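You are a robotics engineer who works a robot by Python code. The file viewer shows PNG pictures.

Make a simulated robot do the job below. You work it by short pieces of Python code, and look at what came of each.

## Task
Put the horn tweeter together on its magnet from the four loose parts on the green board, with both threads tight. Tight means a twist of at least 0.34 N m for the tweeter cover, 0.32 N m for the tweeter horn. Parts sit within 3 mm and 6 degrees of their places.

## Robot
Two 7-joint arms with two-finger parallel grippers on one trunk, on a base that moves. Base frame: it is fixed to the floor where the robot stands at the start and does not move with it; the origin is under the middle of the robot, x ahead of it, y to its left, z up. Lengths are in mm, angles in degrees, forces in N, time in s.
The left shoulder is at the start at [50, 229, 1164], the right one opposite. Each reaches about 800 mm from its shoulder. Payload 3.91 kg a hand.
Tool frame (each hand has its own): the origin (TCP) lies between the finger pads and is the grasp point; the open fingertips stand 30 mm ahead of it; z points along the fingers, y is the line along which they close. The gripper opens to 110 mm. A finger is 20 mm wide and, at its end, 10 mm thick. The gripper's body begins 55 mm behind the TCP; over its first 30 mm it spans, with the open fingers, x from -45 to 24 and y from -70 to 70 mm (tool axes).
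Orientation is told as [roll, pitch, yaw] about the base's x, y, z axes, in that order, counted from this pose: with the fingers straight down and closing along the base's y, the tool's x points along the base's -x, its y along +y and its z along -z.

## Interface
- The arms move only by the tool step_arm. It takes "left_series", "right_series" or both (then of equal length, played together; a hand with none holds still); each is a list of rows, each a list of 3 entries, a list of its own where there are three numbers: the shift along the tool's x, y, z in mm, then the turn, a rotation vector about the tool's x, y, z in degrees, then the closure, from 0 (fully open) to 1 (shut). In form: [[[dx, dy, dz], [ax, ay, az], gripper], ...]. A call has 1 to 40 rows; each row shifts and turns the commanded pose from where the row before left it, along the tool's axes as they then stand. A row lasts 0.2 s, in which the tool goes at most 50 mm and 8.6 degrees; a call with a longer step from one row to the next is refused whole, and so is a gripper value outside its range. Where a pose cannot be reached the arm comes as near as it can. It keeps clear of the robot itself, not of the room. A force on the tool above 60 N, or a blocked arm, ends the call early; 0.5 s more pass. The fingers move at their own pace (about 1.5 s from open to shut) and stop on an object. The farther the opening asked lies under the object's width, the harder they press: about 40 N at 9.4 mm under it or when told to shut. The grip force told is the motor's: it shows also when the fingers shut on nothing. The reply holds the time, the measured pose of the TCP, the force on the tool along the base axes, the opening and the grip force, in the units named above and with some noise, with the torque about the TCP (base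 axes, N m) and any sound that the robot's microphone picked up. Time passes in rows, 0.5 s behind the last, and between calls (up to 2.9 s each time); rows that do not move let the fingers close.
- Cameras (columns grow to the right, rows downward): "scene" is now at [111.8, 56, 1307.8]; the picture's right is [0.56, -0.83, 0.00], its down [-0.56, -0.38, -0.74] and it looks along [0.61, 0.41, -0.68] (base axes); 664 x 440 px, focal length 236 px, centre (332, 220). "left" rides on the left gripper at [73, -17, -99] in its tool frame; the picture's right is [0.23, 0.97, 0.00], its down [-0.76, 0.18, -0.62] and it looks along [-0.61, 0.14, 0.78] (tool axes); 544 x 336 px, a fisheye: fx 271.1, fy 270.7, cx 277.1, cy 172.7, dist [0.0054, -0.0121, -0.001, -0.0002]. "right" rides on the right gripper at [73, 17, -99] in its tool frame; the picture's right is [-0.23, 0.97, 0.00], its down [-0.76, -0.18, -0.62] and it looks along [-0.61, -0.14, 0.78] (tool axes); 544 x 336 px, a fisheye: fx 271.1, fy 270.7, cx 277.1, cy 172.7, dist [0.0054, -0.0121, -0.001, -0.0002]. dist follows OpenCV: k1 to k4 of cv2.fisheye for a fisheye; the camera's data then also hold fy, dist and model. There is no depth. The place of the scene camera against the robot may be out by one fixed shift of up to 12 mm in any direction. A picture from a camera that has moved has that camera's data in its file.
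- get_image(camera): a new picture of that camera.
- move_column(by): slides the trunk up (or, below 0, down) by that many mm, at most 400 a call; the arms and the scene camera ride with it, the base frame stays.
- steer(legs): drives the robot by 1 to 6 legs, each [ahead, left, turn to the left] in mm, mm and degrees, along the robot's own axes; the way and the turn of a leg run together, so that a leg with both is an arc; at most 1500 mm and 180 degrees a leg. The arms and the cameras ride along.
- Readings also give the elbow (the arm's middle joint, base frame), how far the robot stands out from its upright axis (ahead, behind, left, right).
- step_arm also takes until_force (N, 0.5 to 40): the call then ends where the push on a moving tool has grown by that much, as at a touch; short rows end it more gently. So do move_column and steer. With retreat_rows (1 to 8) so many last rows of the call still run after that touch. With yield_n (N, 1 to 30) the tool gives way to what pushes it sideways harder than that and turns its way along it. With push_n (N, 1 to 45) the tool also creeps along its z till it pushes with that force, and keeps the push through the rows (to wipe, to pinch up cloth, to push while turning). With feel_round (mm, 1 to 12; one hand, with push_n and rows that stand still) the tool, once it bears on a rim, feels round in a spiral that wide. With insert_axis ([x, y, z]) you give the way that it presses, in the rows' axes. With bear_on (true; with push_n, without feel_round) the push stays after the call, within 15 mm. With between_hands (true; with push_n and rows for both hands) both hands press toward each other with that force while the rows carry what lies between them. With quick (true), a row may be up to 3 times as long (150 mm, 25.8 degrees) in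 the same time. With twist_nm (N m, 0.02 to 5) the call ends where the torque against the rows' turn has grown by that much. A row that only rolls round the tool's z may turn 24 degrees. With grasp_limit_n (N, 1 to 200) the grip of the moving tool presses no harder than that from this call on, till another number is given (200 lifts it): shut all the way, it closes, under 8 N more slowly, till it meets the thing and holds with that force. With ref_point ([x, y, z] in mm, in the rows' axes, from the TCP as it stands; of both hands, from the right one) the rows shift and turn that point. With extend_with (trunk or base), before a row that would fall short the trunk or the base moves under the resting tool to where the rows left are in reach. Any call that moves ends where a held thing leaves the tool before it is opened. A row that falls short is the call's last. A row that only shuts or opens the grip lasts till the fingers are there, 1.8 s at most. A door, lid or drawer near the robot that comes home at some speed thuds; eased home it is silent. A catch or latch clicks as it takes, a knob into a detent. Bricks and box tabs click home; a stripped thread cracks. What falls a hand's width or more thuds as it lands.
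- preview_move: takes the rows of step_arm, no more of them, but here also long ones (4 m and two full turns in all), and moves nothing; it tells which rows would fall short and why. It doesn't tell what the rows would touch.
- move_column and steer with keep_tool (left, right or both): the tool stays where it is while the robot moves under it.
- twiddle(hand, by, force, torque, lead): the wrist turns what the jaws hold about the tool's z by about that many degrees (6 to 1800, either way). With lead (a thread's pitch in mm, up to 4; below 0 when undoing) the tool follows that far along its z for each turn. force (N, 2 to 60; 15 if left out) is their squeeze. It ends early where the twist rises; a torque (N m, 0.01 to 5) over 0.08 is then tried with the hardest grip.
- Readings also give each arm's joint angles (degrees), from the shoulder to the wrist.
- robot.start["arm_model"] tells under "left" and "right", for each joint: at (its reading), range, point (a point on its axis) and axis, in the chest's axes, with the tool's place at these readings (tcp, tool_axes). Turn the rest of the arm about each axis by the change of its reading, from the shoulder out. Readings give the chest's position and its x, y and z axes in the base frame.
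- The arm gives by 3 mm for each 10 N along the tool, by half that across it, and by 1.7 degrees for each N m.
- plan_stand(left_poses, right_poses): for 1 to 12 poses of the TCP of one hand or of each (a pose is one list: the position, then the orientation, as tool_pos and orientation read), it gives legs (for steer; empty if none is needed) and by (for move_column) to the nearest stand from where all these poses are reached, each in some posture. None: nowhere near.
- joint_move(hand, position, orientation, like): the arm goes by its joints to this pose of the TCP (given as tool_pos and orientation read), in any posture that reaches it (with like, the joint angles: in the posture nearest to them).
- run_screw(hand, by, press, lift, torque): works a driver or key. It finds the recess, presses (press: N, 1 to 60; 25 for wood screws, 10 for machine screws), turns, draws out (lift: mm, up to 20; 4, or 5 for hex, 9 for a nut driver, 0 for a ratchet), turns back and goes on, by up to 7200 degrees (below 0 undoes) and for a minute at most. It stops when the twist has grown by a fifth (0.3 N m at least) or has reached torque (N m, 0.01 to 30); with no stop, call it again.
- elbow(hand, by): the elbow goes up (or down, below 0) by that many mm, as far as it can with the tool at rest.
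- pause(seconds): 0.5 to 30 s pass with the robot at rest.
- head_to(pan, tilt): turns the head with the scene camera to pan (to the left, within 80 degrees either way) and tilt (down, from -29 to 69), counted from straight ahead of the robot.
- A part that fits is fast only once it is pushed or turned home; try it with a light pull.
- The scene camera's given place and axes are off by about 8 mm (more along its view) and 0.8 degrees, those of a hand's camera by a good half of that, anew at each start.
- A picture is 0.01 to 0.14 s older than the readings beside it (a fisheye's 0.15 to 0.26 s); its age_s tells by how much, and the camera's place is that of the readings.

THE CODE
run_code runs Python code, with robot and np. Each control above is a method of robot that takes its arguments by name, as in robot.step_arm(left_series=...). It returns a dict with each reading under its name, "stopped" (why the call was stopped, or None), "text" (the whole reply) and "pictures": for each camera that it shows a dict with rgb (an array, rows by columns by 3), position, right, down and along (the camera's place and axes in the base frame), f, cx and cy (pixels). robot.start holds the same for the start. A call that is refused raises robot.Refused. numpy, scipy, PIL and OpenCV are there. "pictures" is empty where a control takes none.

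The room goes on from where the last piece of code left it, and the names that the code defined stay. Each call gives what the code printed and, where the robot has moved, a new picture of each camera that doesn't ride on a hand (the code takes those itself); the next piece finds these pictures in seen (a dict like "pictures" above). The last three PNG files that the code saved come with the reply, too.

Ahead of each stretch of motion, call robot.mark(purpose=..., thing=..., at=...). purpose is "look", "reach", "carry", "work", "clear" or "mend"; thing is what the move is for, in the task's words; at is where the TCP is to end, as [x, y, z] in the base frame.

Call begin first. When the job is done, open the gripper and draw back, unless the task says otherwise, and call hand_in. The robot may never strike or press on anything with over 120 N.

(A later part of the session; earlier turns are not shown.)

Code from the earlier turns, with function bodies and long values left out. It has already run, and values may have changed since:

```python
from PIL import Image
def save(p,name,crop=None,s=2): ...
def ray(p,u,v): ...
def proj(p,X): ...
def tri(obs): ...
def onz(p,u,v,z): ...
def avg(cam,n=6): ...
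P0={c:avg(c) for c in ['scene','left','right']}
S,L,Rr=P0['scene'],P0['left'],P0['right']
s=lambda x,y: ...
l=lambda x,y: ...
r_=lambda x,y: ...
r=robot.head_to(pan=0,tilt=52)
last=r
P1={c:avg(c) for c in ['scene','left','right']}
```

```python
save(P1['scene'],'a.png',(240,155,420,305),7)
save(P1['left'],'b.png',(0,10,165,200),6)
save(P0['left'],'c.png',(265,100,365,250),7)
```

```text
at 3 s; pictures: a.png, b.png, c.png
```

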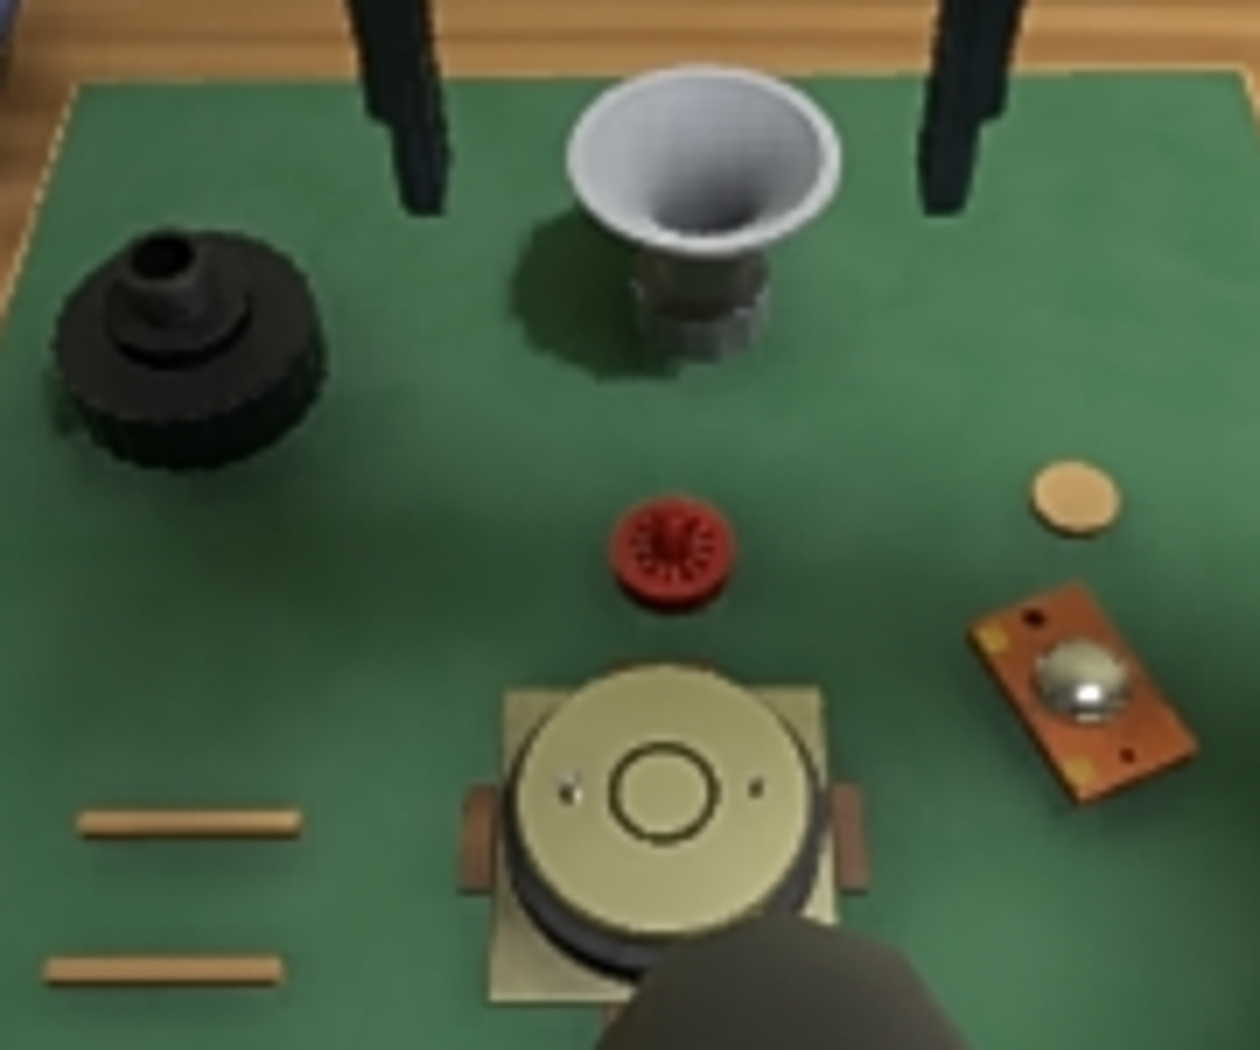

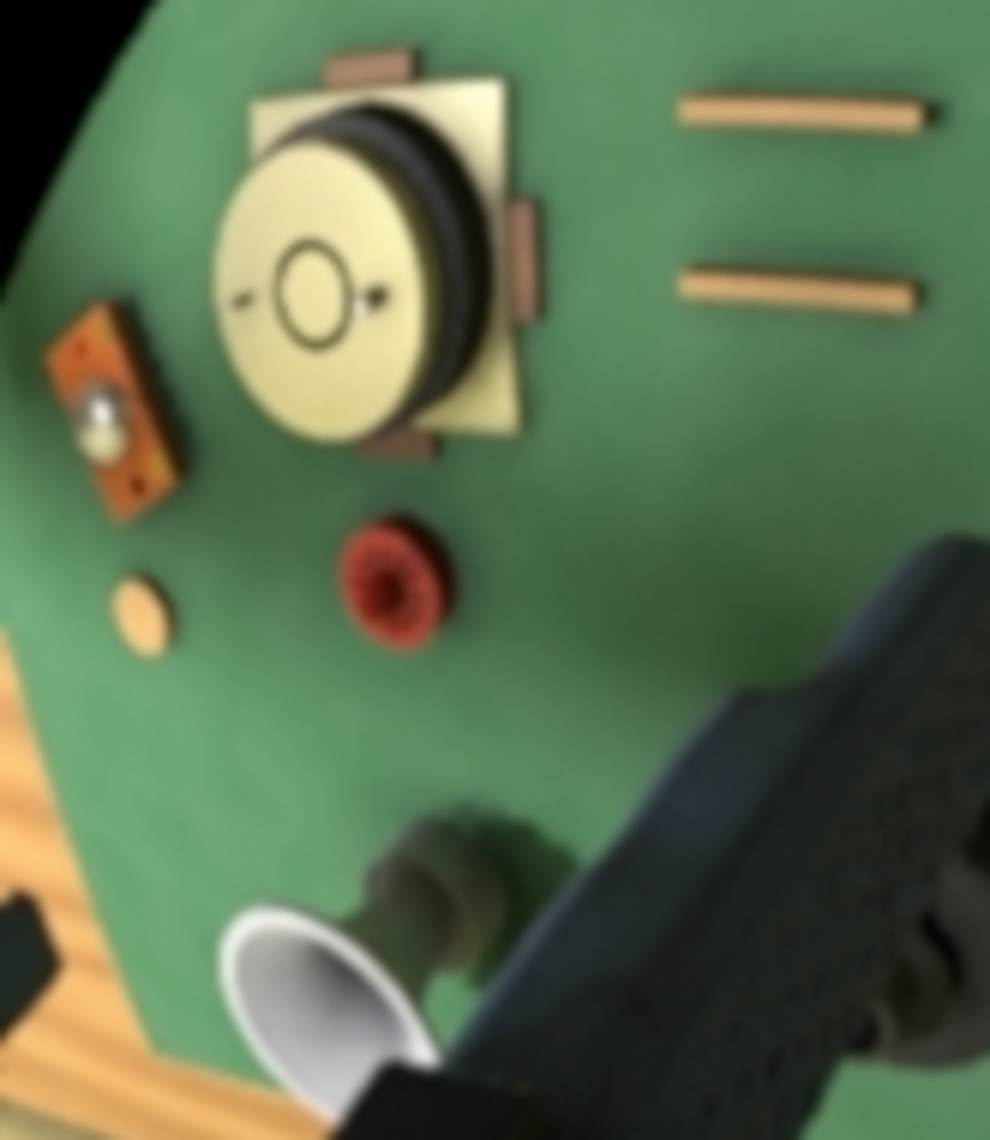

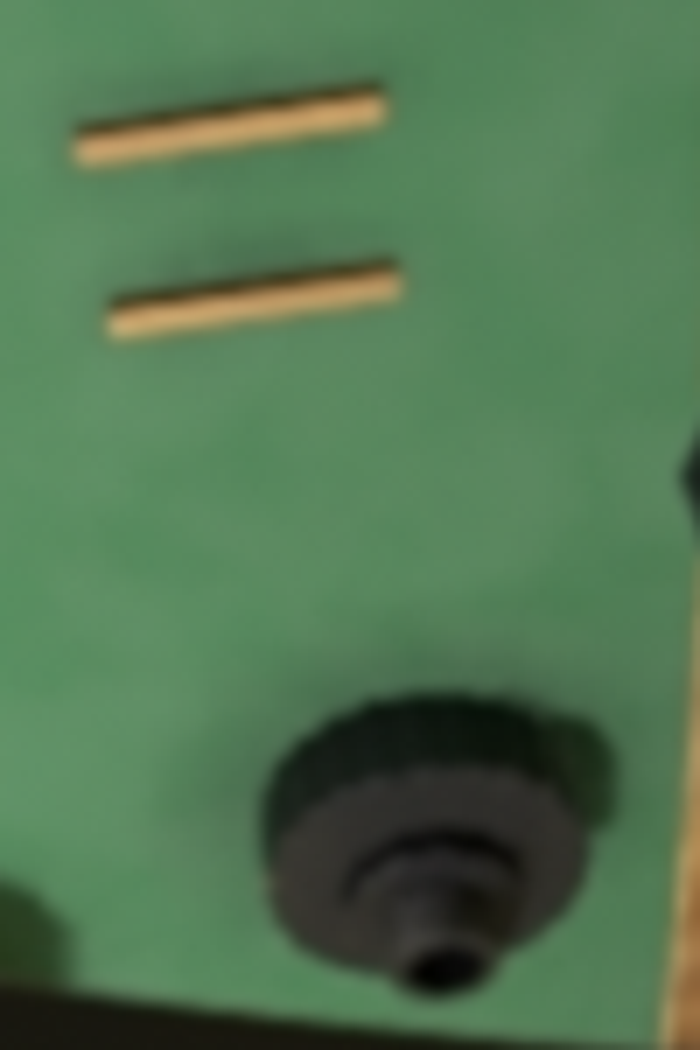

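```python
from scipy.optimize import least_squares
from scipy.spatial.transform import Rotation as Rot
V={'s0':P0['scene'],'l0':P0['left'],'r0':P0['right'],'s1':P1['scene'],'l1':P1['left'],'r1':P1['right']}
OBS=[]
def add(view,x0,y0,sc,d,sig=0.5):
    for k,(x,y) in d.items(): OBS.append((view,k,x0+x/sc,y0+y/sc,sig))
add('s0',310,160,10,dict(magc=(318,725),cNR=(472,970),cNL=(95,908),cFR=(520,695),plug=(387,543),hB=(778,660),hS=(851,796),disc=(858,563),horn=(492,146),d1=(697,658),d2=(838,634),d3=(782,826),d4=(934,802)))
add('s0',230,140,5,dict(cov=(353,190),bNL=(32,594),bNR=(1074,776),bFR=(991,202),bFL=(326,134),a1=(225,503),a2=(343,519),b1=(256,444),b2=(368,459)),0.7)
add('l0',130,105,8,dict(magc=(658,467),cNR=(385,228),cNL=(862,138),cFL=(968,540),plug=(794,748),hB=(303,718),hS=(145,578),disc=(322,860),d1=(383,703),d2=(272,773),d3=(172,510)))
add('l0',265,100,7,dict(cov=(443,968),a1=(386,107),a2=(74,152),b1=(401,283),b2=(108,326)))
add('l0',0,0,2,dict(bNL=(736,127),bNR=(157,250)),0.8)
add('r0',430,30,6,dict(magc=(366,373),cNR=(103,244),cNL=(390,82),cFR=(198,562),plug=(358,632),a2=(545,35),b2=(574,183)))
add('r0',430,30,6,dict(horn=(466,1048)),1)
add('r0',0,0,2,dict(bNR=(600,209)),0.8)
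add('s1',240,155,7,dict(magc=(663,793),cNL=(489,1001),cFL=(505,691),cFR=(820,688),plug=(673,547),hB=(1034,618),hS=(1127,755),disc=(1076,495),horn=(704,157),d1=(967,628),d2=(1079,582),d3=(1082,801),d4=(1198,747),cov=(162,256),a1=(45,968),a2=(283,968),b1=(79,822),b2=(301,821),bFL=(76,82),bFR=(1246,68)))
add('l1',0,10,6,dict(magc=(314,295),cNR=(251,103),cNL=(502,78),cFL=(520,434),plug=(391,587),hB=(138,486),hS=(82,349),disc=(141,616),d1=(180,476),d2=(121,525),d3=(105,303),d4=(45,355),a1=(923,117),a2=(680,110),b1=(915,298),b2=(680,284)))
add('r1',135,25,9,dict(hS=(224,263),hB=(482,528),disc=(495,870),d3=(293,124),d4=(97,333),d2=(416,654),d1=(623,470)))
add('r1',205,0,9,dict(magc=(560,12),cFR=(294,461),cFL=(1036,286),plug=(724,724)))
add('r1',250,75,5,dict(horn=(244,575),cov=(930,298)),1)
add('r1',0,0,2,dict(bFR=(384,470)),0.8)
add('l1',0,0,2,dict(bFL=(392,451)),0.8)
def corr(p,e,t=(0,0,0),w=(0,0,0)):
    # e: mount error in camera axes (shift mm, rot deg); t,w: per-view error in base axes
    Rm=np.stack([p['right'],p['down'],p['along']],1);U,_,Wt=np.linalg.svd(Rm);Rm=U@Wt
    q=dict(p);q['position']=np.array(p['position'])+Rm@np.array(e[:3])+np.array(t)
    R2=Rot.from_rotvec(np.radians(w)).as_matrix()@Rm@Rot.from_rotvec(np.radians(e[3:6])).as_matrix()
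    q['right'],q['down'],q['along']=R2.T
    return q
def bundle():
    names=sorted({o[1] for o in OBS});vs=list(V)
    X0=[tri([(V[o[0]],o[2],o[3]) for o in OBS if o[1]==n])[0] for n in names]
    def unpack(x):
        E={c:x[6*i:6*i+6] for i,c in enumerate('slr')}
        T={v:x[18+6*i:24+6*i] for i,v in enumerate(vs)}
        X=dict(zip(names,x[18+6*len(vs):].reshape(-1,3)))
        return E,T,X
    def res(x):
        E,T,X=unpack(x);out=[]
        for v in vs:
            q=corr(V[v],E[v[0]],T[v][:3],T[v][3:]);oo=[o for o in OBS if o[0]==v]
            out.append(((proj(q,[X[o[1]] for o in oo])-np.array([o[2:4] for o in oo]))/np.array([[o[4]] for o in oo])).ravel())
        for v in vs: out+= [T[v][:3]/0.8,T[v][3:]/0.07]
        out+=[E['s'][:3]/8,E['s'][3:]/0.6,E['l'][:3]/3,E['l'][3:]/0.35,E['r'][:3]/3,E['r'][3:]/0.35]
        return np.concatenate(out)
    sol=least_squares(res,np.r_[np.zeros(18+6*len(vs)),np.ravel(X0)],loss='soft_l1')
    sd=np.sqrt(np.diag(np.linalg.inv(sol.jac.T@sol.jac)))
    return unpack(sol.x),unpack(sd),sol
np.set_printoptions(precision=2,suppress=True,linewidth=160)
(E,T,X),(sE,sT,sX),sol=bundle()
print(sol.cost,len(sol.fun))
for c in E: print(c,E[c],sE[c])
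for v in T: print(v,T[v])
for n in X: print(n,X[n],sX[n])
```

```text
15.276981750829997 254
s [-5.71 -3.04  7.55 -0.22 -0.57 -0.14] [3.76 3.31 2.82 0.27 0.32 0.22]
l [ 1.5   0.97  1.86 -0.26 -0.03  0.19] [2.25 2.39 2.43 0.24 0.22 0.19]
r [-1.65 -0.16 -1.5  -0.01  0.    0.19] [2.49 2.39 2.53 0.26 0.21 0.18]
s0 [ 0.03  0.01 -0.02  0.01 -0.    0.  ]
l0 [ 0.27  0.   -0.11  0.01 -0.01  0.02]
r0 [ 0.   -0.13  0.26 -0.   -0.01  0.  ]
s1 [ 0.01  0.06  0.   -0.01  0.01  0.  ]
l1 [-0.2   0.05  0.06 -0.   -0.   -0.03]
r1 [-0.11  0.01 -0.19  0.    0.01 -0.01]
a1 [395.09 460.74 803.99] [2.42 2.25 3.19]
a2 [422.98 395.31 803.55] [2.43 2.28 2.95]
b1 [439.13 479.06 803.47] [2.59 2.32 3.24]
b2 [466.78 413.91 803.99] [2.56 2.35 3.  ]
bFL [751.05 697.88 794.23] [5.61 4.16 5.34]
bFR [970.8  202.61 789.21] [9.87 3.79 7.16]
bNL [295.17 511.22 788.41] [2.81 4.11 7.28]
bNR [503.21  12.18 790.48] [3.54 2.94 4.34]
cFL [536.21 375.07 800.15] [2.75 2.46 3.1 ]
cFR [576.89 278.04 800.81] [2.9  2.61 3.17]
cNL [439.12 334.47 799.67] [2.5  2.41 2.99]
cNR [479.94 237.14 800.42] [2.64 2.49 2.92]
cov [616.83 546.26 863.84] [3.75 3.26 3.94]
d1 [614.35 238.35 807.77] [3.09 2.73 3.26]
d2 [646.4  207.36 809.35] [3.28 2.85 3.46]
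d3 [564.91 187.36 808.8 ] [2.9  2.74 3.21]
d4 [596.8  156.92 810.76] [3.04 2.86 3.24]
disc [686.16 217.47 803.39] [3.51 2.92 3.5 ]
hB [624.81 217.66 809.79] [3.13 2.78 3.27]
hS [586.04 177.38 809.8 ] [2.99 2.78 3.18]
horn [721.89 378.53 882.08] [4.65 3.16 4.38]
magc [507.75 306.35 829.99] [2.58 2.42 2.82]
plug [605.91 343.14 807.74] [2.95 2.61 3.07]
at 3 s; pictures: none, as the robot has not moved
```

```python
D0=np.diag([-1.,1,-1])
def Rof(o): return Rot.from_euler('xyz',o,degrees=True).as_matrix()@D0
def oof(R): return Rot.from_matrix(R@D0).as_euler('xyz',degrees=True)
CMD={'right':[np.array([569.3,327.2,1040.7]),Rof([0.05,0,22.1]),0.0],'left':[np.array([321.6,619.8,1086.6]),Rof([0,0.05,22.1]),0.0]}
def clo(w): return float(np.clip(1-w/110,0,1))
def plan(hand,pts,ori=None,g=None,vmax=42,wmax=8,rspan=(0,1),gspan=(0,1),rad=25,nmin=2):
    p0,R0,g0=CMD[hand];R1=R0 if ori is None else Rof(ori);g1=g0 if g is None else g
    W=[p0]+[np.array(q,float) for q in pts];path=[W[0]]
    for i in range(1,len(W)-1):
        a,b,c=W[i-1],W[i],W[i+1];la,lc=np.linalg.norm(a-b),np.linalg.norm(c-b)
        A=b+(a-b)*min(rad/la,0.5);C=b+(c-b)*min(rad/lc,0.5)
        path+=[(1-t)**2*A+2*t*(1-t)*b+t*t*C for t in np.linspace(0,1,12)]
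    path=np.array(path+[W[-1]]);sl=np.r_[0,np.cumsum(np.linalg.norm(np.diff(path,axis=0),axis=1)+1e-9)]
    rv=Rot.from_matrix(R0.T@R1).as_rotvec()
    tt=np.linspace(0,1,401);vel=np.minimum(1,np.minimum(tt,1-tt)/0.25+0.08);cs=np.cumsum(vel);cs=(cs-cs[0])/(cs[-1]-cs[0])
    for n in range(nmin,41):
        ss=np.interp(np.linspace(0,1,n+1),tt,cs)
        ps=np.stack([np.interp(ss*sl[-1],sl,path[:,k]) for k in range(3)],1)
        fr=np.clip((ss-rspan[0])/(rspan[1]-rspan[0]),0,1);fg=np.clip((ss-gspan[0])/(gspan[1]-gspan[0]),0,1)
        if np.linalg.norm(np.diff(ps,axis=0),axis=1).max()<=vmax and np.diff(fr).max()*np.degrees(np.linalg.norm(rv))<=wmax: break
    Rs=[R0@Rot.from_rotvec(rv*f).as_matrix() for f in fr]
    rows=[[(Rs[k].T@(ps[k+1]-ps[k])).tolist(),np.degrees(rv*(fr[k+1]-fr[k])).tolist(),float(g0+(g1-g0)*fg[k+1])] for k in range(n)]
    return rows,[ps[-1],R1,g1]
LOG=[]
def show(r,hand):
    global last;last=r
    LOG.append((hand,CMD[hand][0].copy(),oof(CMD[hand][1]),r[hand+'_tool_pos'],r[hand+'_orientation']))
    other='left' if hand=='right' else 'right'
    print(' | '.join(x for x in r['text'].split('\n') if not x.startswith((other,'stands','chest axes','head','trunk','robot x',hand+'_elbow'))),'| stopped:',r['stopped'],'| cmd',CMD[hand][0],oof(CMD[hand][1]))
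def go(hand,pts,ori=None,g=None,pre=[],post=[],opts={},dry=False,**k):
    rows,end=plan(hand,pts,ori,g,**k);rows=pre+rows+post
    if dry:
        print(len(rows),robot.preview_move(**{hand+'_series':rows})['text']);return
    r=robot.step_arm(**{hand+'_series':rows},**opts)
    CMD[hand]=end;CMD[hand][2]=rows[-1][2]
    if r['stopped']: CMD[hand][0]=np.array(r[hand+'_tool_pos'],float)
    show(r,hand);return r
go('right',[[605.5,197.5,935],[605.5,197.5,885]],[0,0,-43.9],clo(90),dry=True)
r=robot.preview_move(right_series=plan('right',[[605.5,197.5,935],[605.5,197.5,885]],[0,0,-43.9],clo(90))[0]);print(r)
```

```text
11 every row is in reach
{'stopped': None, 'text': 'every row is in reach', 'every row is in reach': '', 'pictures': {}}
at 3 s; pictures: scene
```

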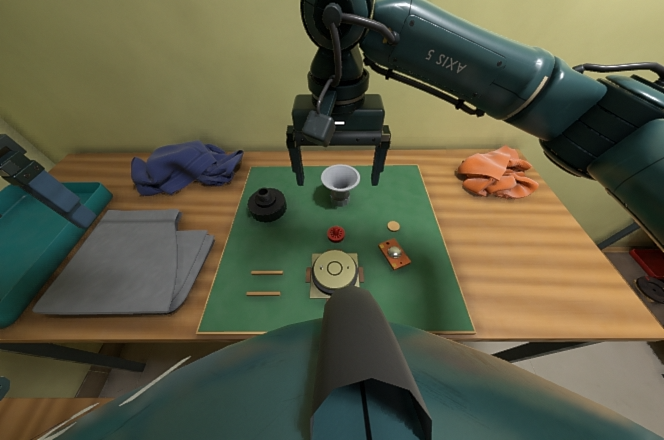

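```python
robot.mark(purpose='reach',thing='tweeter diaphragm',at=[605.5,197.5,835])
r=go('right',[[605.5,197.5,930],[605.5,197.5,875]],[0,0,-43.9],clo(90),rspan=(0,0.9),gspan=(0,0.8))
P2={c:avg(c) for c in ['scene','right']}
save(P2['right'],'r.png',None,2.5)
print({k:v for k,v in P2['right'].items() if k!='rgb'})
```

```text
t: 6.2 | right_tool_pos: [604.9, 197.9, 874.2] | right_orientation: [0.0, -0.3, -44.0] | right_force: [0.4, -0.4, 0.5] | right_ft_torque: [0.0, -0.02, 0.01] | right_grip_width: 89.7 | right_grasp_force: 0.0 | right_joint angles: [72.2, 39.3, -87.6, 111.2, -106.2, 86.9, -41.9] | right joints allow a turn about the tool's z of: [230.0, -130.0] | chest position: [184.4, 169.9, 1163.2] | stopped: None | cmd [605.5 197.5 875. ] [  0.    0.  -43.9]
{'position': array([565.1, 261.4, 973.8]), 'right': array([ 0.84,  0.55, -0.  ]), 'down': array([ 0.43, -0.65,  0.62]), 'along': array([ 0.34, -0.52, -0.78]), 'f': 271.1, 'cx': 277.1, 'cy': 172.7, 'fy': 270.7, 'dist': array([ 0.01, -0.01, -0.  , -0.  ]), 'model': 'fisheye', 'age_s': 0.166}
at 6 s; pictures: scene, r.png
```

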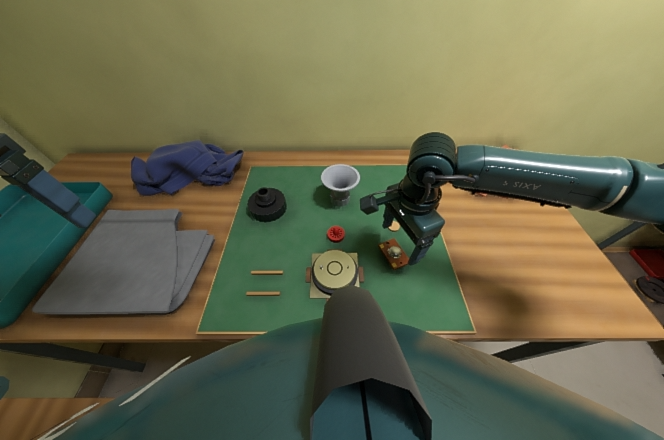

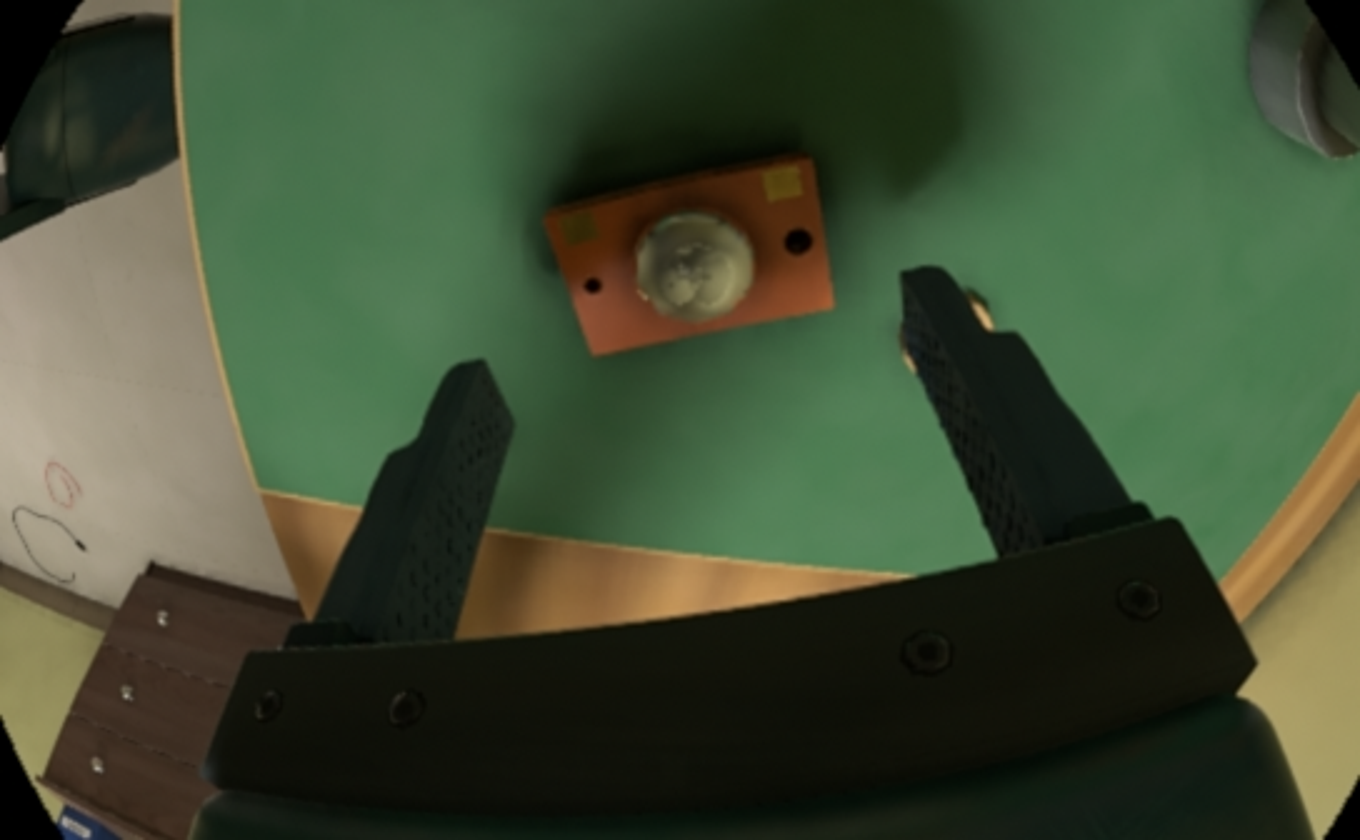

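```python
from PIL import ImageDraw
def save(p,name,crop=None,s=2,gam=1.0,pts=None,lines=None):
    a=(255*(np.clip(np.asarray(p['rgb'],float),0,255)/255)**gam).astype(np.uint8)
    im=Image.fromarray(a);x0=y0=0
    if crop: im=im.crop(crop);x0,y0=crop[:2]
    im=im.resize((int(im.width*s),int(im.height*s)),Image.BICUBIC);d=ImageDraw.Draw(im)
    if pts is not None:
        for u,v in pts:
            x,y=(u-x0)*s,(v-y0)*s;d.ellipse([x-1.5,y-1.5,x+1.5,y+1.5],fill=(0,255,255))
    if lines is not None:
        for ln in lines: d.line([((u-x0)*s,(v-y0)*s) for u,v in ln],fill=(255,0,255))
    im.save(name)
p=P2['right']
save(p,'a.png',(205,50,345,150),9,0.55)
save(p,'b.png',(150,130,220,200),10,0.5)
save(p,'c.png',(345,95,415,165),10,0.5)
```

```text
at 6 s; pictures: a.png, b.png, c.png
```

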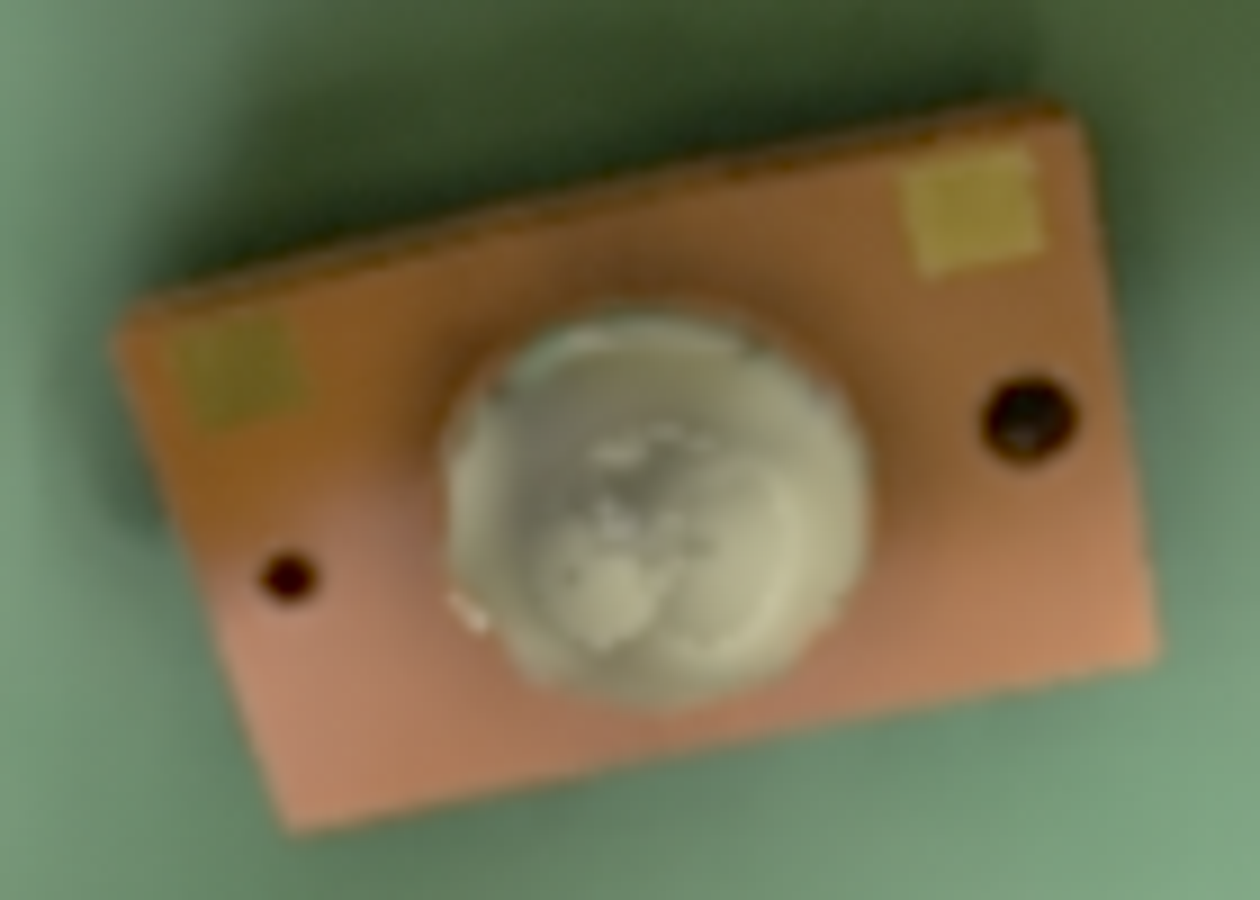

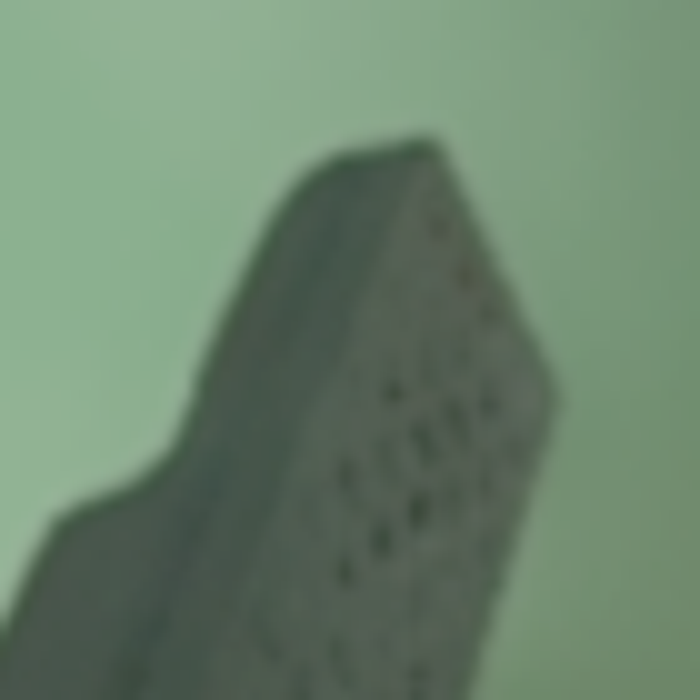

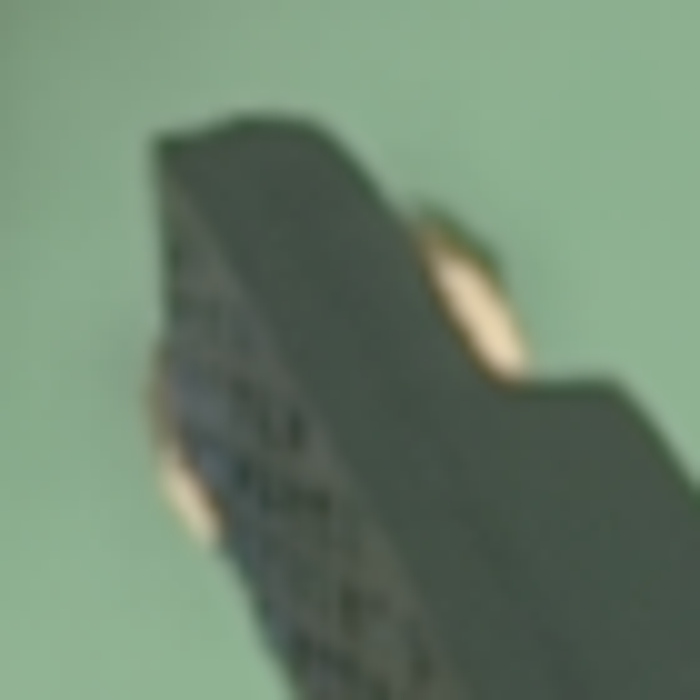

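```python
def camtool(hand):
    sg=1 if hand[0]=='r' else -1
    p=dict(P0['right']);p.pop('rgb')
    p['position']=np.array([73,17*sg,-99.]);p['right']=np.array([-0.2273*sg,0.97385,0]);p['down']=np.array([-0.7616,-0.1778*sg,-0.62315]);p['along']=np.array([-0.6068,-0.1417*sg,0.7821])
    return p
def tcp_of(p,hand):
    c=camtool(hand);Rc=np.stack([c['right'],c['down'],c['along']],1);Rw=np.stack([p['right'],p['down'],p['along']],1)
    R=Rot.from_matrix(Rw@Rc.T).as_matrix();return np.array(p['position'])-R@c['position'],R
def cam_at(hand,pos,R,rgb=None):
    c=camtool(hand);q=dict(c);q['position']=np.array(pos)+R@c['position']
    for k in('right','down','along'): q[k]=R@c[k]
    q['rgb']=rgb;return q
def fused(p,hand,r,usecmd=True):
    a,Ra=tcp_of(p,hand);ps=[a,np.array(r[hand+'_tool_pos'])];Rs=[Ra,Rof(r[hand+'_orientation'])]
    print('tcp by cam',a,oof(Ra),'read',ps[1],r[hand+'_orientation'])
    if usecmd: ps.append(CMD[hand][0])
    return cam_at(hand,np.mean(ps,0),Rot.from_matrix(np.array(Rs)).mean().as_matrix(),p['rgb'])
V['r2']=fused(P2['right'],'right',last)
add('r2',205,50,9,dict(hS=(289,577),hB=(1028,420),d3=(108,334),d4=(288,837),d2=(1163,658),d1=(1084,118)),0.3)
FING=[('r',90,1,-1,193.5,143.2),('r',90,-1,-1,206.3,170),('r',90,1,1,360.1,108.2),('r',110,1,-1,177.5,147.5),('r',110,-1,-1,191,173),('r',110,1,1,378.6,105.3),('r',110,-1,1,379.2,135)]
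PRI=[]
def bundle():
    names=sorted({o[1] for o in OBS if sum(q[1]==o[1] for q in OBS)>1});vs=list(V)
    X0=[tri([(V[o[0]],o[2],o[3]) for o in OBS if o[1]==n])[0] for n in names]
    OO={v:[o for o in OBS if o[0]==v and o[1] in names] for v in vs}
    def unpack(x):
        E={c:x[6*i:6*i+6] for i,c in enumerate('slr')};E['hw']=x[-1]
        T={v:x[18+6*i:24+6*i] for i,v in enumerate(vs)}
        X=dict(zip(names,x[18+6*len(vs):-1].reshape(-1,3)))
        return E,T,X
    def res(x):
        E,T,X=unpack(x);out=[]
        for c,w,sx,sy,u,v in FING:
            out.append((proj(corr(camtool(c),E[c]),[sx*E['hw'],sy*w/2,30])[0]-[u,v])/0.5)
        for v in vs:
            q=corr(V[v],E[v[0]],T[v][:3],T[v][3:]);oo=OO[v]
            if oo: out.append(((proj(q,[X[o[1]] for o in oo])-np.array([o[2:4] for o in oo]))/np.array([[o[4]] for o in oo])).ravel())
        for v in vs: out+= [T[v][:3]/0.7,T[v][3:]/0.07]
        out+=[E['s'][:3]/8,E['s'][3:]/0.6,E['l'][:3]/3,E['l'][3:]/0.35,E['r'][:3]/3,E['r'][3:]/0.35]
        for f in PRI: out.append(np.atleast_1d(f(X)))
        return np.concatenate(out)
    sol=least_squares(res,np.r_[np.zeros(18+6*len(vs)),np.ravel(X0),9],loss='soft_l1')
    sd=np.sqrt(np.diag(np.linalg.inv(sol.jac.T@sol.jac)))
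    return unpack(sol.x),unpack(sd),sol
def rep(keys=None):
    print(sol.cost,len(sol.fun),'fing',sol.fun[:2*len(FING)]*0.5)
    for c in E: print(c,E[c],sE[c])
    for v in T: print(v,T[v])
    for n in (keys or X): print(n,X[n],sX[n])
(E,T,X),(sE,sT,sX),sol=bundle();rep()
def cv_(v): return corr(V[v],E[v[0]],T[v][:3],T[v][3:])
print('len',np.linalg.norm(X['d1']-X['d3']),np.linalg.norm(X['d2']-X['d4']),'wid',np.linalg.norm(X['d1']-X['d2']),np.linalg.norm(X['d3']-X['d4']),'holes',np.linalg.norm(X['hB']-X['hS']),(X['hB']+X['hS'])/2,np.degrees(np.arctan2(*(X['hB']-X['hS'])[1::-1])))
q=cv_('r2')
save(q,'a.png',(205,50,345,150),9,0.55,lines=[proj(q,np.linspace(X['d1'],X['d3'],10)-[0,0,t]) for t in(0,4)])
```

```text
tcp by cam [606.12 198.4  874.97] [ -0.03  -0.13 -43.82] read [604.9 197.9 874.2] [0.0, -0.3, -44.0]
23.173843183397288 286 fing [-0.04  0.11 -0.24 -0.3  -0.13  0.12  0.39 -0.26  0.07 -0.15 -0.19 -0.07  0.32  0.95]
s [-6.13 -0.33 14.55 -0.39 -0.64  0.  ] [3.31 2.77 1.81 0.26 0.3  0.18]
l [ 1.45 -1.    8.08 -0.05  0.11  0.34] [1.77 1.91 1.65 0.21 0.19 0.16]
r [-0.49 -4.13  5.47  0.19  0.07  0.31] [0.48 0.55 0.37 0.21 0.16 0.11]
hw 9.395258566267964 0.16862035757865215
s0 [-0.03 -0.08 -0.02  0.    0.   -0.  ]
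l0 [ 0.03  0.07 -0.21  0.01  0.01  0.03]
r0 [-0.25 -0.04  0.09 -0.    0.01  0.02]
s1 [ 0.06  0.12 -0.03 -0.    0.01  0.01]
l1 [ 0.    0.01  0.05  0.   -0.01 -0.04]
r1 [ 0.14 -0.26 -0.05 -0.01 -0.01 -0.01]
r2 [ 0.03  0.16  0.17  0.   -0.    0.01]
a1 [395.42 462.21 797.15] [1.27 1.06 2.14]
a2 [423.25 396.78 796.6 ] [1.08 0.95 1.68]
b1 [439.47 480.52 796.44] [1.39 1.08 2.18]
b2 [467.03 415.36 796.89] [1.14 0.97 1.72]
bFL [751.83 699.3  785.68] [4.46 3.08 4.47]
bFR [970.29 203.77 779.98] [8.68 1.98 6.45]
bNL [295.67 512.95 781.67] [2.12 3.69 6.8 ]
bNR [502.97  14.07 782.8 ] [2.26 1.3  3.54]
cFL [536.36 376.5  792.68] [1.07 0.84 1.78]
cFR [576.9  279.53 793.11] [1.12 0.85 1.89]
cNL [439.3  335.99 792.59] [1.11 1.04 1.74]
cNR [480.01 238.64 793.06] [1.05 0.89 1.57]
cov [617.3  547.36 856.32] [2.52 2.21 3.03]
d1 [614.95 239.57 799.31] [0.92 0.73 1.84]
d2 [645.84 209.02 801.49] [1.3  0.96 2.22]
d3 [564.93 188.95 800.94] [0.72 0.9  1.54]
d4 [596.58 158.71 802.77] [0.8  1.09 1.58]
disc [686.01 218.92 795.15] [1.7  1.08 2.21]
hB [624.79 219.08 801.8 ] [1.01 0.83 1.92]
hS [585.73 179.   802.26] [0.76 0.94 1.5 ]
horn [722.12 379.65 873.9 ] [3.53 1.76 3.54]
magc [507.97 307.81 822.57] [0.84 0.73 1.38]
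plug [605.98 344.53 800.02] [1.13 0.83 1.7 ]
len 71.18453460509589 70.42304648155239 wid 43.504244747597426 43.80637106187033 holes 55.96480478851856 [605.26 199.04 802.03] 45.74093726730314
at 6 s; pictures: a.png
```

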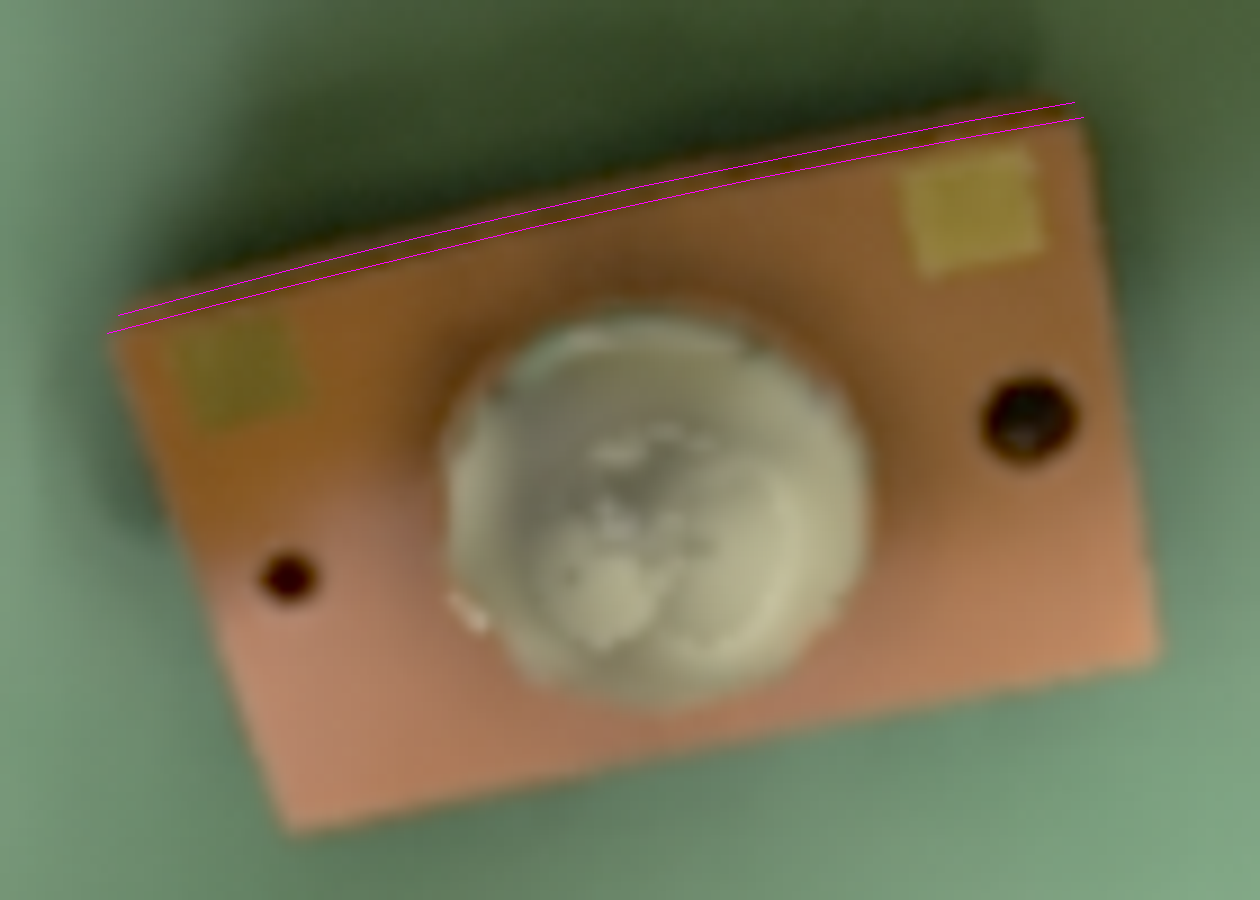

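```python
P2['left']=avg('left')
ql=corr(camtool('l'),E['l'])
tips=lambda w,z=30,hw=9.4:np.array([[sx*hw,sy*w/2,z] for sy in(-1,1) for sx in(1,-1)])
print(proj(ql,tips(110)),proj(camtool('l'),tips(110)))
save(P0['left'],'a.png',(130,85,410,190),5,0.6,pts=proj(ql,tips(110)))
pos,R=tcp_of(V['r2'],'right')
W=pos+tips(90)@R.T
save(P2['scene'],'b.png',(365,200,445,280),12,0.6,pts=proj(cv_('s1'),W))
save(P2['left'],'c.png',(0,40,80,140),10,0.6,pts=proj(cv_('l1'),W))
```

```text
[[171.01  98.23]
 [170.27 129.75]
 [375.09 138.89]
 [362.09 165.4 ]] [[180.05  99.82]
 [178.69 129.7 ]
 [373.2  139.69]
 [360.82 164.84]]
at 6 s; pictures: a.png, b.png, c.png
```

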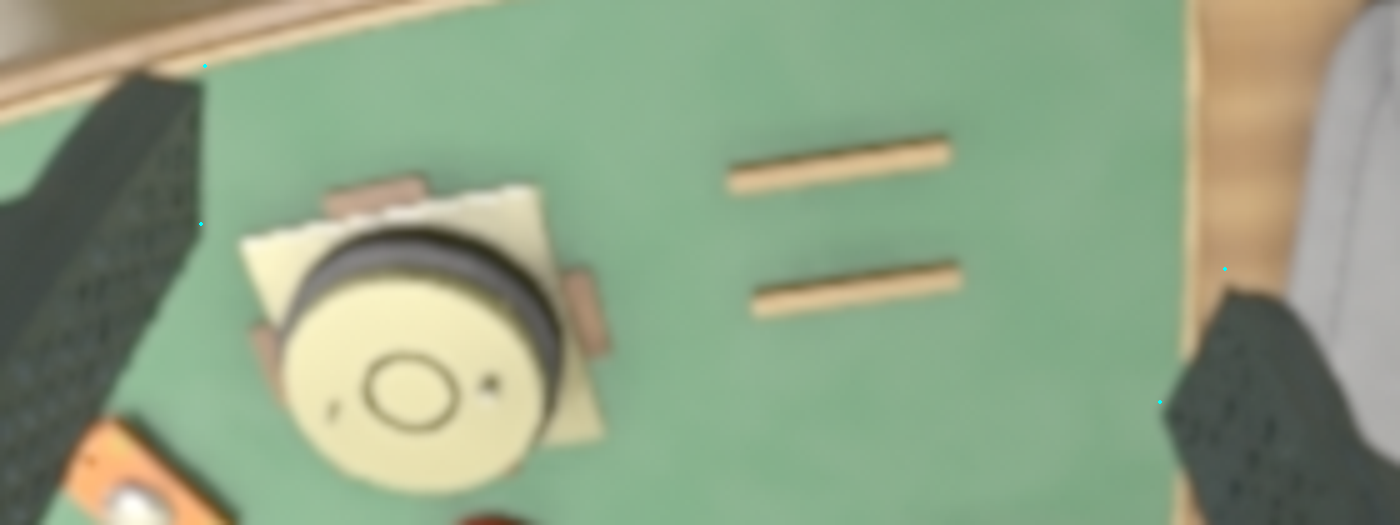

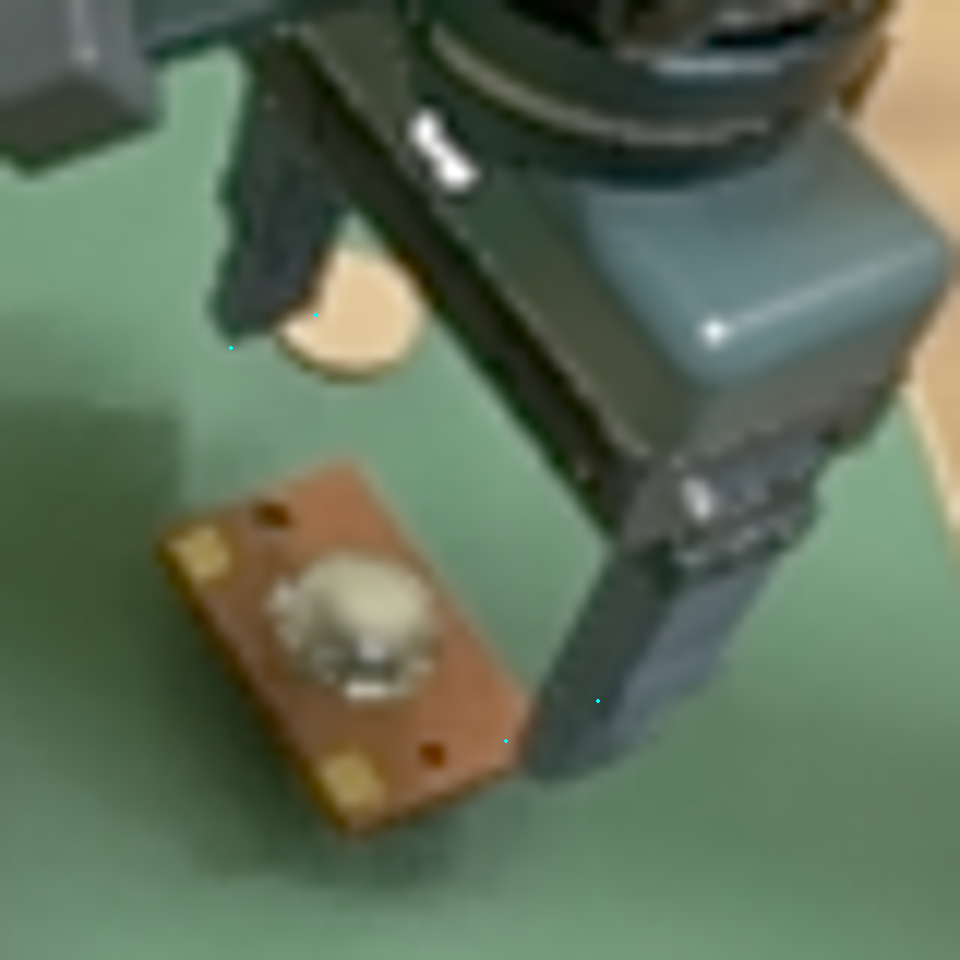

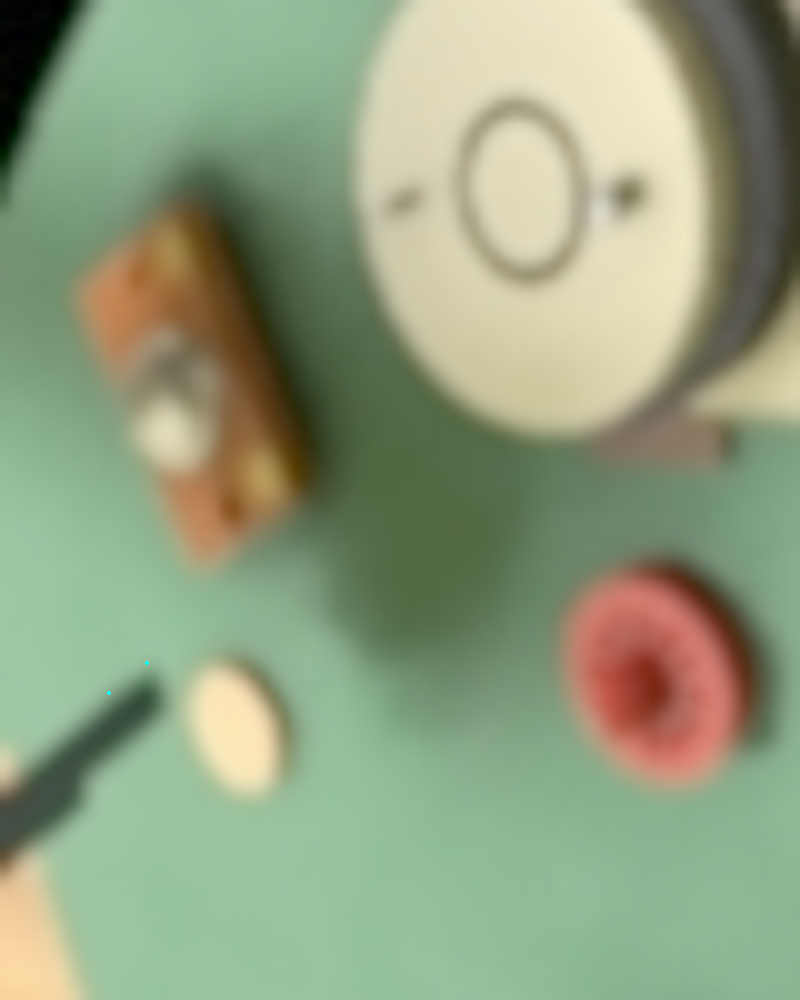

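```python
FING+=[('l',110,1,-1,130+204/5,85+84/5),('l',110,-1,-1,130+202/5,85+234/5),('l',110,1,1,130+1230/5,85+285/5),('l',110,-1,1,130+1163/5,85+413/5)]
def bundle():
    names=sorted({o[1] for o in OBS if sum(q[1]==o[1] for q in OBS)>1});vs=list(V)
    X0=[tri([(V[o[0]],o[2],o[3]) for o in OBS if o[1]==n])[0] for n in names]
    OO={v:[o for o in OBS if o[0]==v and o[1] in names] for v in vs}
    def unpack(x):
        E={c:x[6*i:6*i+6] for i,c in enumerate('slr')};E['f']=x[-3:]
        T={v:x[18+6*i:24+6*i] for i,v in enumerate(vs)}
        X=dict(zip(names,x[18+6*len(vs):-3].reshape(-1,3)))
        return E,T,X
    def res(x):
        E,T,X=unpack(x);out=[];hw,dy,tz=E['f']
        for c,w,sx,sy,u,v in FING:
            out.append((proj(corr(camtool(c),E[c]),[sx*hw,sy*(w/2+dy),tz])[0]-[u,v])/0.5)
        for v in vs:
            q=corr(V[v],E[v[0]],T[v][:3],T[v][3:]);oo=OO[v]
            if oo: out.append(((proj(q,[X[o[1]] for o in oo])-np.array([o[2:4] for o in oo]))/np.array([[o[4]] for o in oo])).ravel())
        for v in vs: out+= [T[v][:3]/0.7,T[v][3:]/0.07]
        out+=[E['s'][:3]/8,E['s'][3:]/0.6,E['l'][:3]/3,E['l'][3:]/0.35,E['r'][:3]/3,E['r'][3:]/0.35,[dy/2]]
        for f in PRI: out.append(np.atleast_1d(f(X)))
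        return np.concatenate(out)
    sol=least_squares(res,np.r_[np.zeros(18+6*len(vs)),np.ravel(X0),9,0,26],loss='soft_l1')
    sd=np.sqrt(np.diag(np.linalg.inv(sol.jac.T@sol.jac)))
    return unpack(sol.x),unpack(sd),sol
PRI=[lambda X:np.diff([X[k][2] for k in('a1','a2','b1','b2')])/0.2,lambda X:np.diff([X[k][2] for k in('cFL','cFR','cNL','cNR')])/0.2,lambda X:np.diff([X[k][2] for k in('bFL','bFR','bNL','bNR')])/1]
(E,T,X),(sE,sT,sX),sol=bundle();rep()
q=cv_('r2')
uv={o[1]:o[2:4] for o in OBS if o[0]=='r2'}
def diapts(x):
    Lh,Wh=x[6],x[7];R=Rot.from_euler('xyz',x[3:6],degrees=True).as_matrix()
    return x[:3]+np.array([[28,0,0],[-28,0,0],[Lh,Wh,0],[Lh,-Wh,0],[-Lh,Wh,0],[-Lh,-Wh,0]])@R.T
DK=['hB','hS','d1','d2','d3','d4']
so=least_squares(lambda x:(proj(q,diapts(x))-np.array([uv[k] for k in DK])).ravel(),[605,198,808,0,0,46,35.5,22]);print(so.x,so.fun)
```

```text
21.705322874010864 304 fing [-0.04  0.25 -0.42 -0.57 -0.02  0.2   0.43 -0.13 -0.07 -0.42 -0.11  0.01  0.41  0.6   0.12 -0.61 -0.1   0.34 -0.28 -0.09  0.17  0.23]
s [-6.67 -3.82  9.08 -0.28 -0.57 -0.04] [3.06 2.93 2.28 0.25 0.27 0.15]
l [ 1.3   1.58  2.37 -0.24  0.08  0.29] [0.4  1.65 1.93 0.17 0.13 0.11]
r [-0.33  0.44 -0.46  0.16  0.01  0.32] [0.47 1.66 1.96 0.21 0.16 0.1 ]
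f [ 9.27  0.14 22.72] [0.17 0.58 2.66]
s0 [ 0.1   0.04  0.02  0.01 -0.01  0.  ]
l0 [ 0.16  0.19 -0.22  0.02  0.01  0.03]
r0 [-0.4  -0.08  0.03 -0.01  0.02  0.03]
s1 [-0.07  0.03 -0.02 -0.01  0.02  0.  ]
l1 [-0.02  0.05  0.16 -0.01 -0.01 -0.03]
r1 [ 0.12 -0.25 -0.13 -0.01 -0.01 -0.01]
r2 [ 0.06  0.01  0.15 -0.   -0.    0.01]
a1 [395.46 461.9  803.77] [1.09 0.81 2.62]
a2 [423.15 396.5  803.76] [1.07 0.77 2.61]
b1 [439.26 480.13 803.76] [1.18 0.81 2.61]
b2 [467.07 415.11 803.77] [1.15 0.78 2.62]
bFL [754.2  700.64 790.85] [3.6  2.65 3.8 ]
bFR [966.65 203.7  790.65] [4.76 1.83 3.73]
bNL [295.09 511.47 790.53] [1.56 1.99 3.69]
bNR [502.64  13.85 790.45] [2.   1.31 3.68]
cFL [536.36 376.34 799.9 ] [1.1  0.76 2.58]
cFR [577.08 279.37 799.9 ] [1.13 0.85 2.58]
cNL [439.14 335.72 799.9 ] [1.03 0.92 2.57]
cNR [480.09 238.49 799.9 ] [1.06 0.89 2.58]
cov [617.51 547.41 863.32] [2.56 2.03 3.68]
d1 [615.01 239.42 806.57] [1.07 0.79 2.94]
d2 [645.9  208.82 808.79] [1.4  0.99 3.18]
d3 [564.9  188.73 808.13] [0.88 0.94 2.74]
d4 [596.57 158.44 810.02] [0.95 1.12 2.76]
disc [686.04 218.71 802.63] [1.78 1.09 3.18]
hB [624.85 218.89 809.05] [1.13 0.87 2.97]
hS [585.72 178.77 809.51] [0.92 0.98 2.72]
horn [722.33 379.56 881.07] [3.55 1.71 4.17]
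magc [507.94 307.66 829.59] [0.98 0.71 2.61]
plug [606.07 344.34 807.16] [1.26 0.8  2.84]
[605.4  199.01 809.31   0.07   0.93  45.51  35.27  22.13] [ 0.23 -0.11  0.24 -0.12 -0.1  -0.06 -0.14  0.17 -0.09  0.17 -0.14 -0.05]
at 6 s; pictures: none, as the robot has not moved
```

```python
robot.mark(purpose='reach',thing='tweeter diaphragm',at=[605.4,198.8,826.8])
r=go('right',[[605.4,198.6,826.8]],[0,0,-44.5],clo(82),vmax=20,opts=dict(until_force=4))
P3={c:avg(c) for c in ['left','right']}
V['r3']=fused(P3['right'],'right',last)
save(P3['right'],'a.png',(150,70,400,200),5,0.6)
save(P3['left'],'c.png',(0,40,80,140),10,0.6)
```

```text
t: 8.4 | right_tool_pos: [604.2, 199.1, 826.2] | right_orientation: [0.0, -0.1, -44.2] | right_force: [0.1, -0.1, -0.6] | right_ft_torque: [0.03, -0.01, -0.03] | right_grip_width: 82.6 | right_grasp_force: 0.1 | right_joint angles: [67.5, 37.9, -90.4, 107.4, -111.3, 82.1, -42.5] | right joints allow a turn about the tool's z of: [240.0, -130.0] | chest position: [184.5, 169.9, 1163.2] | stopped: None | cmd [605.4 198.6 826.8] [  0.    0.  -44.5]
tcp by cam [605.   198.98 827.05] [ -0.06  -0.18 -44.41] read [604.2 199.1 826.2] [0.0, -0.1, -44.2]
at 8 s; pictures: scene, a.png, c.png
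```

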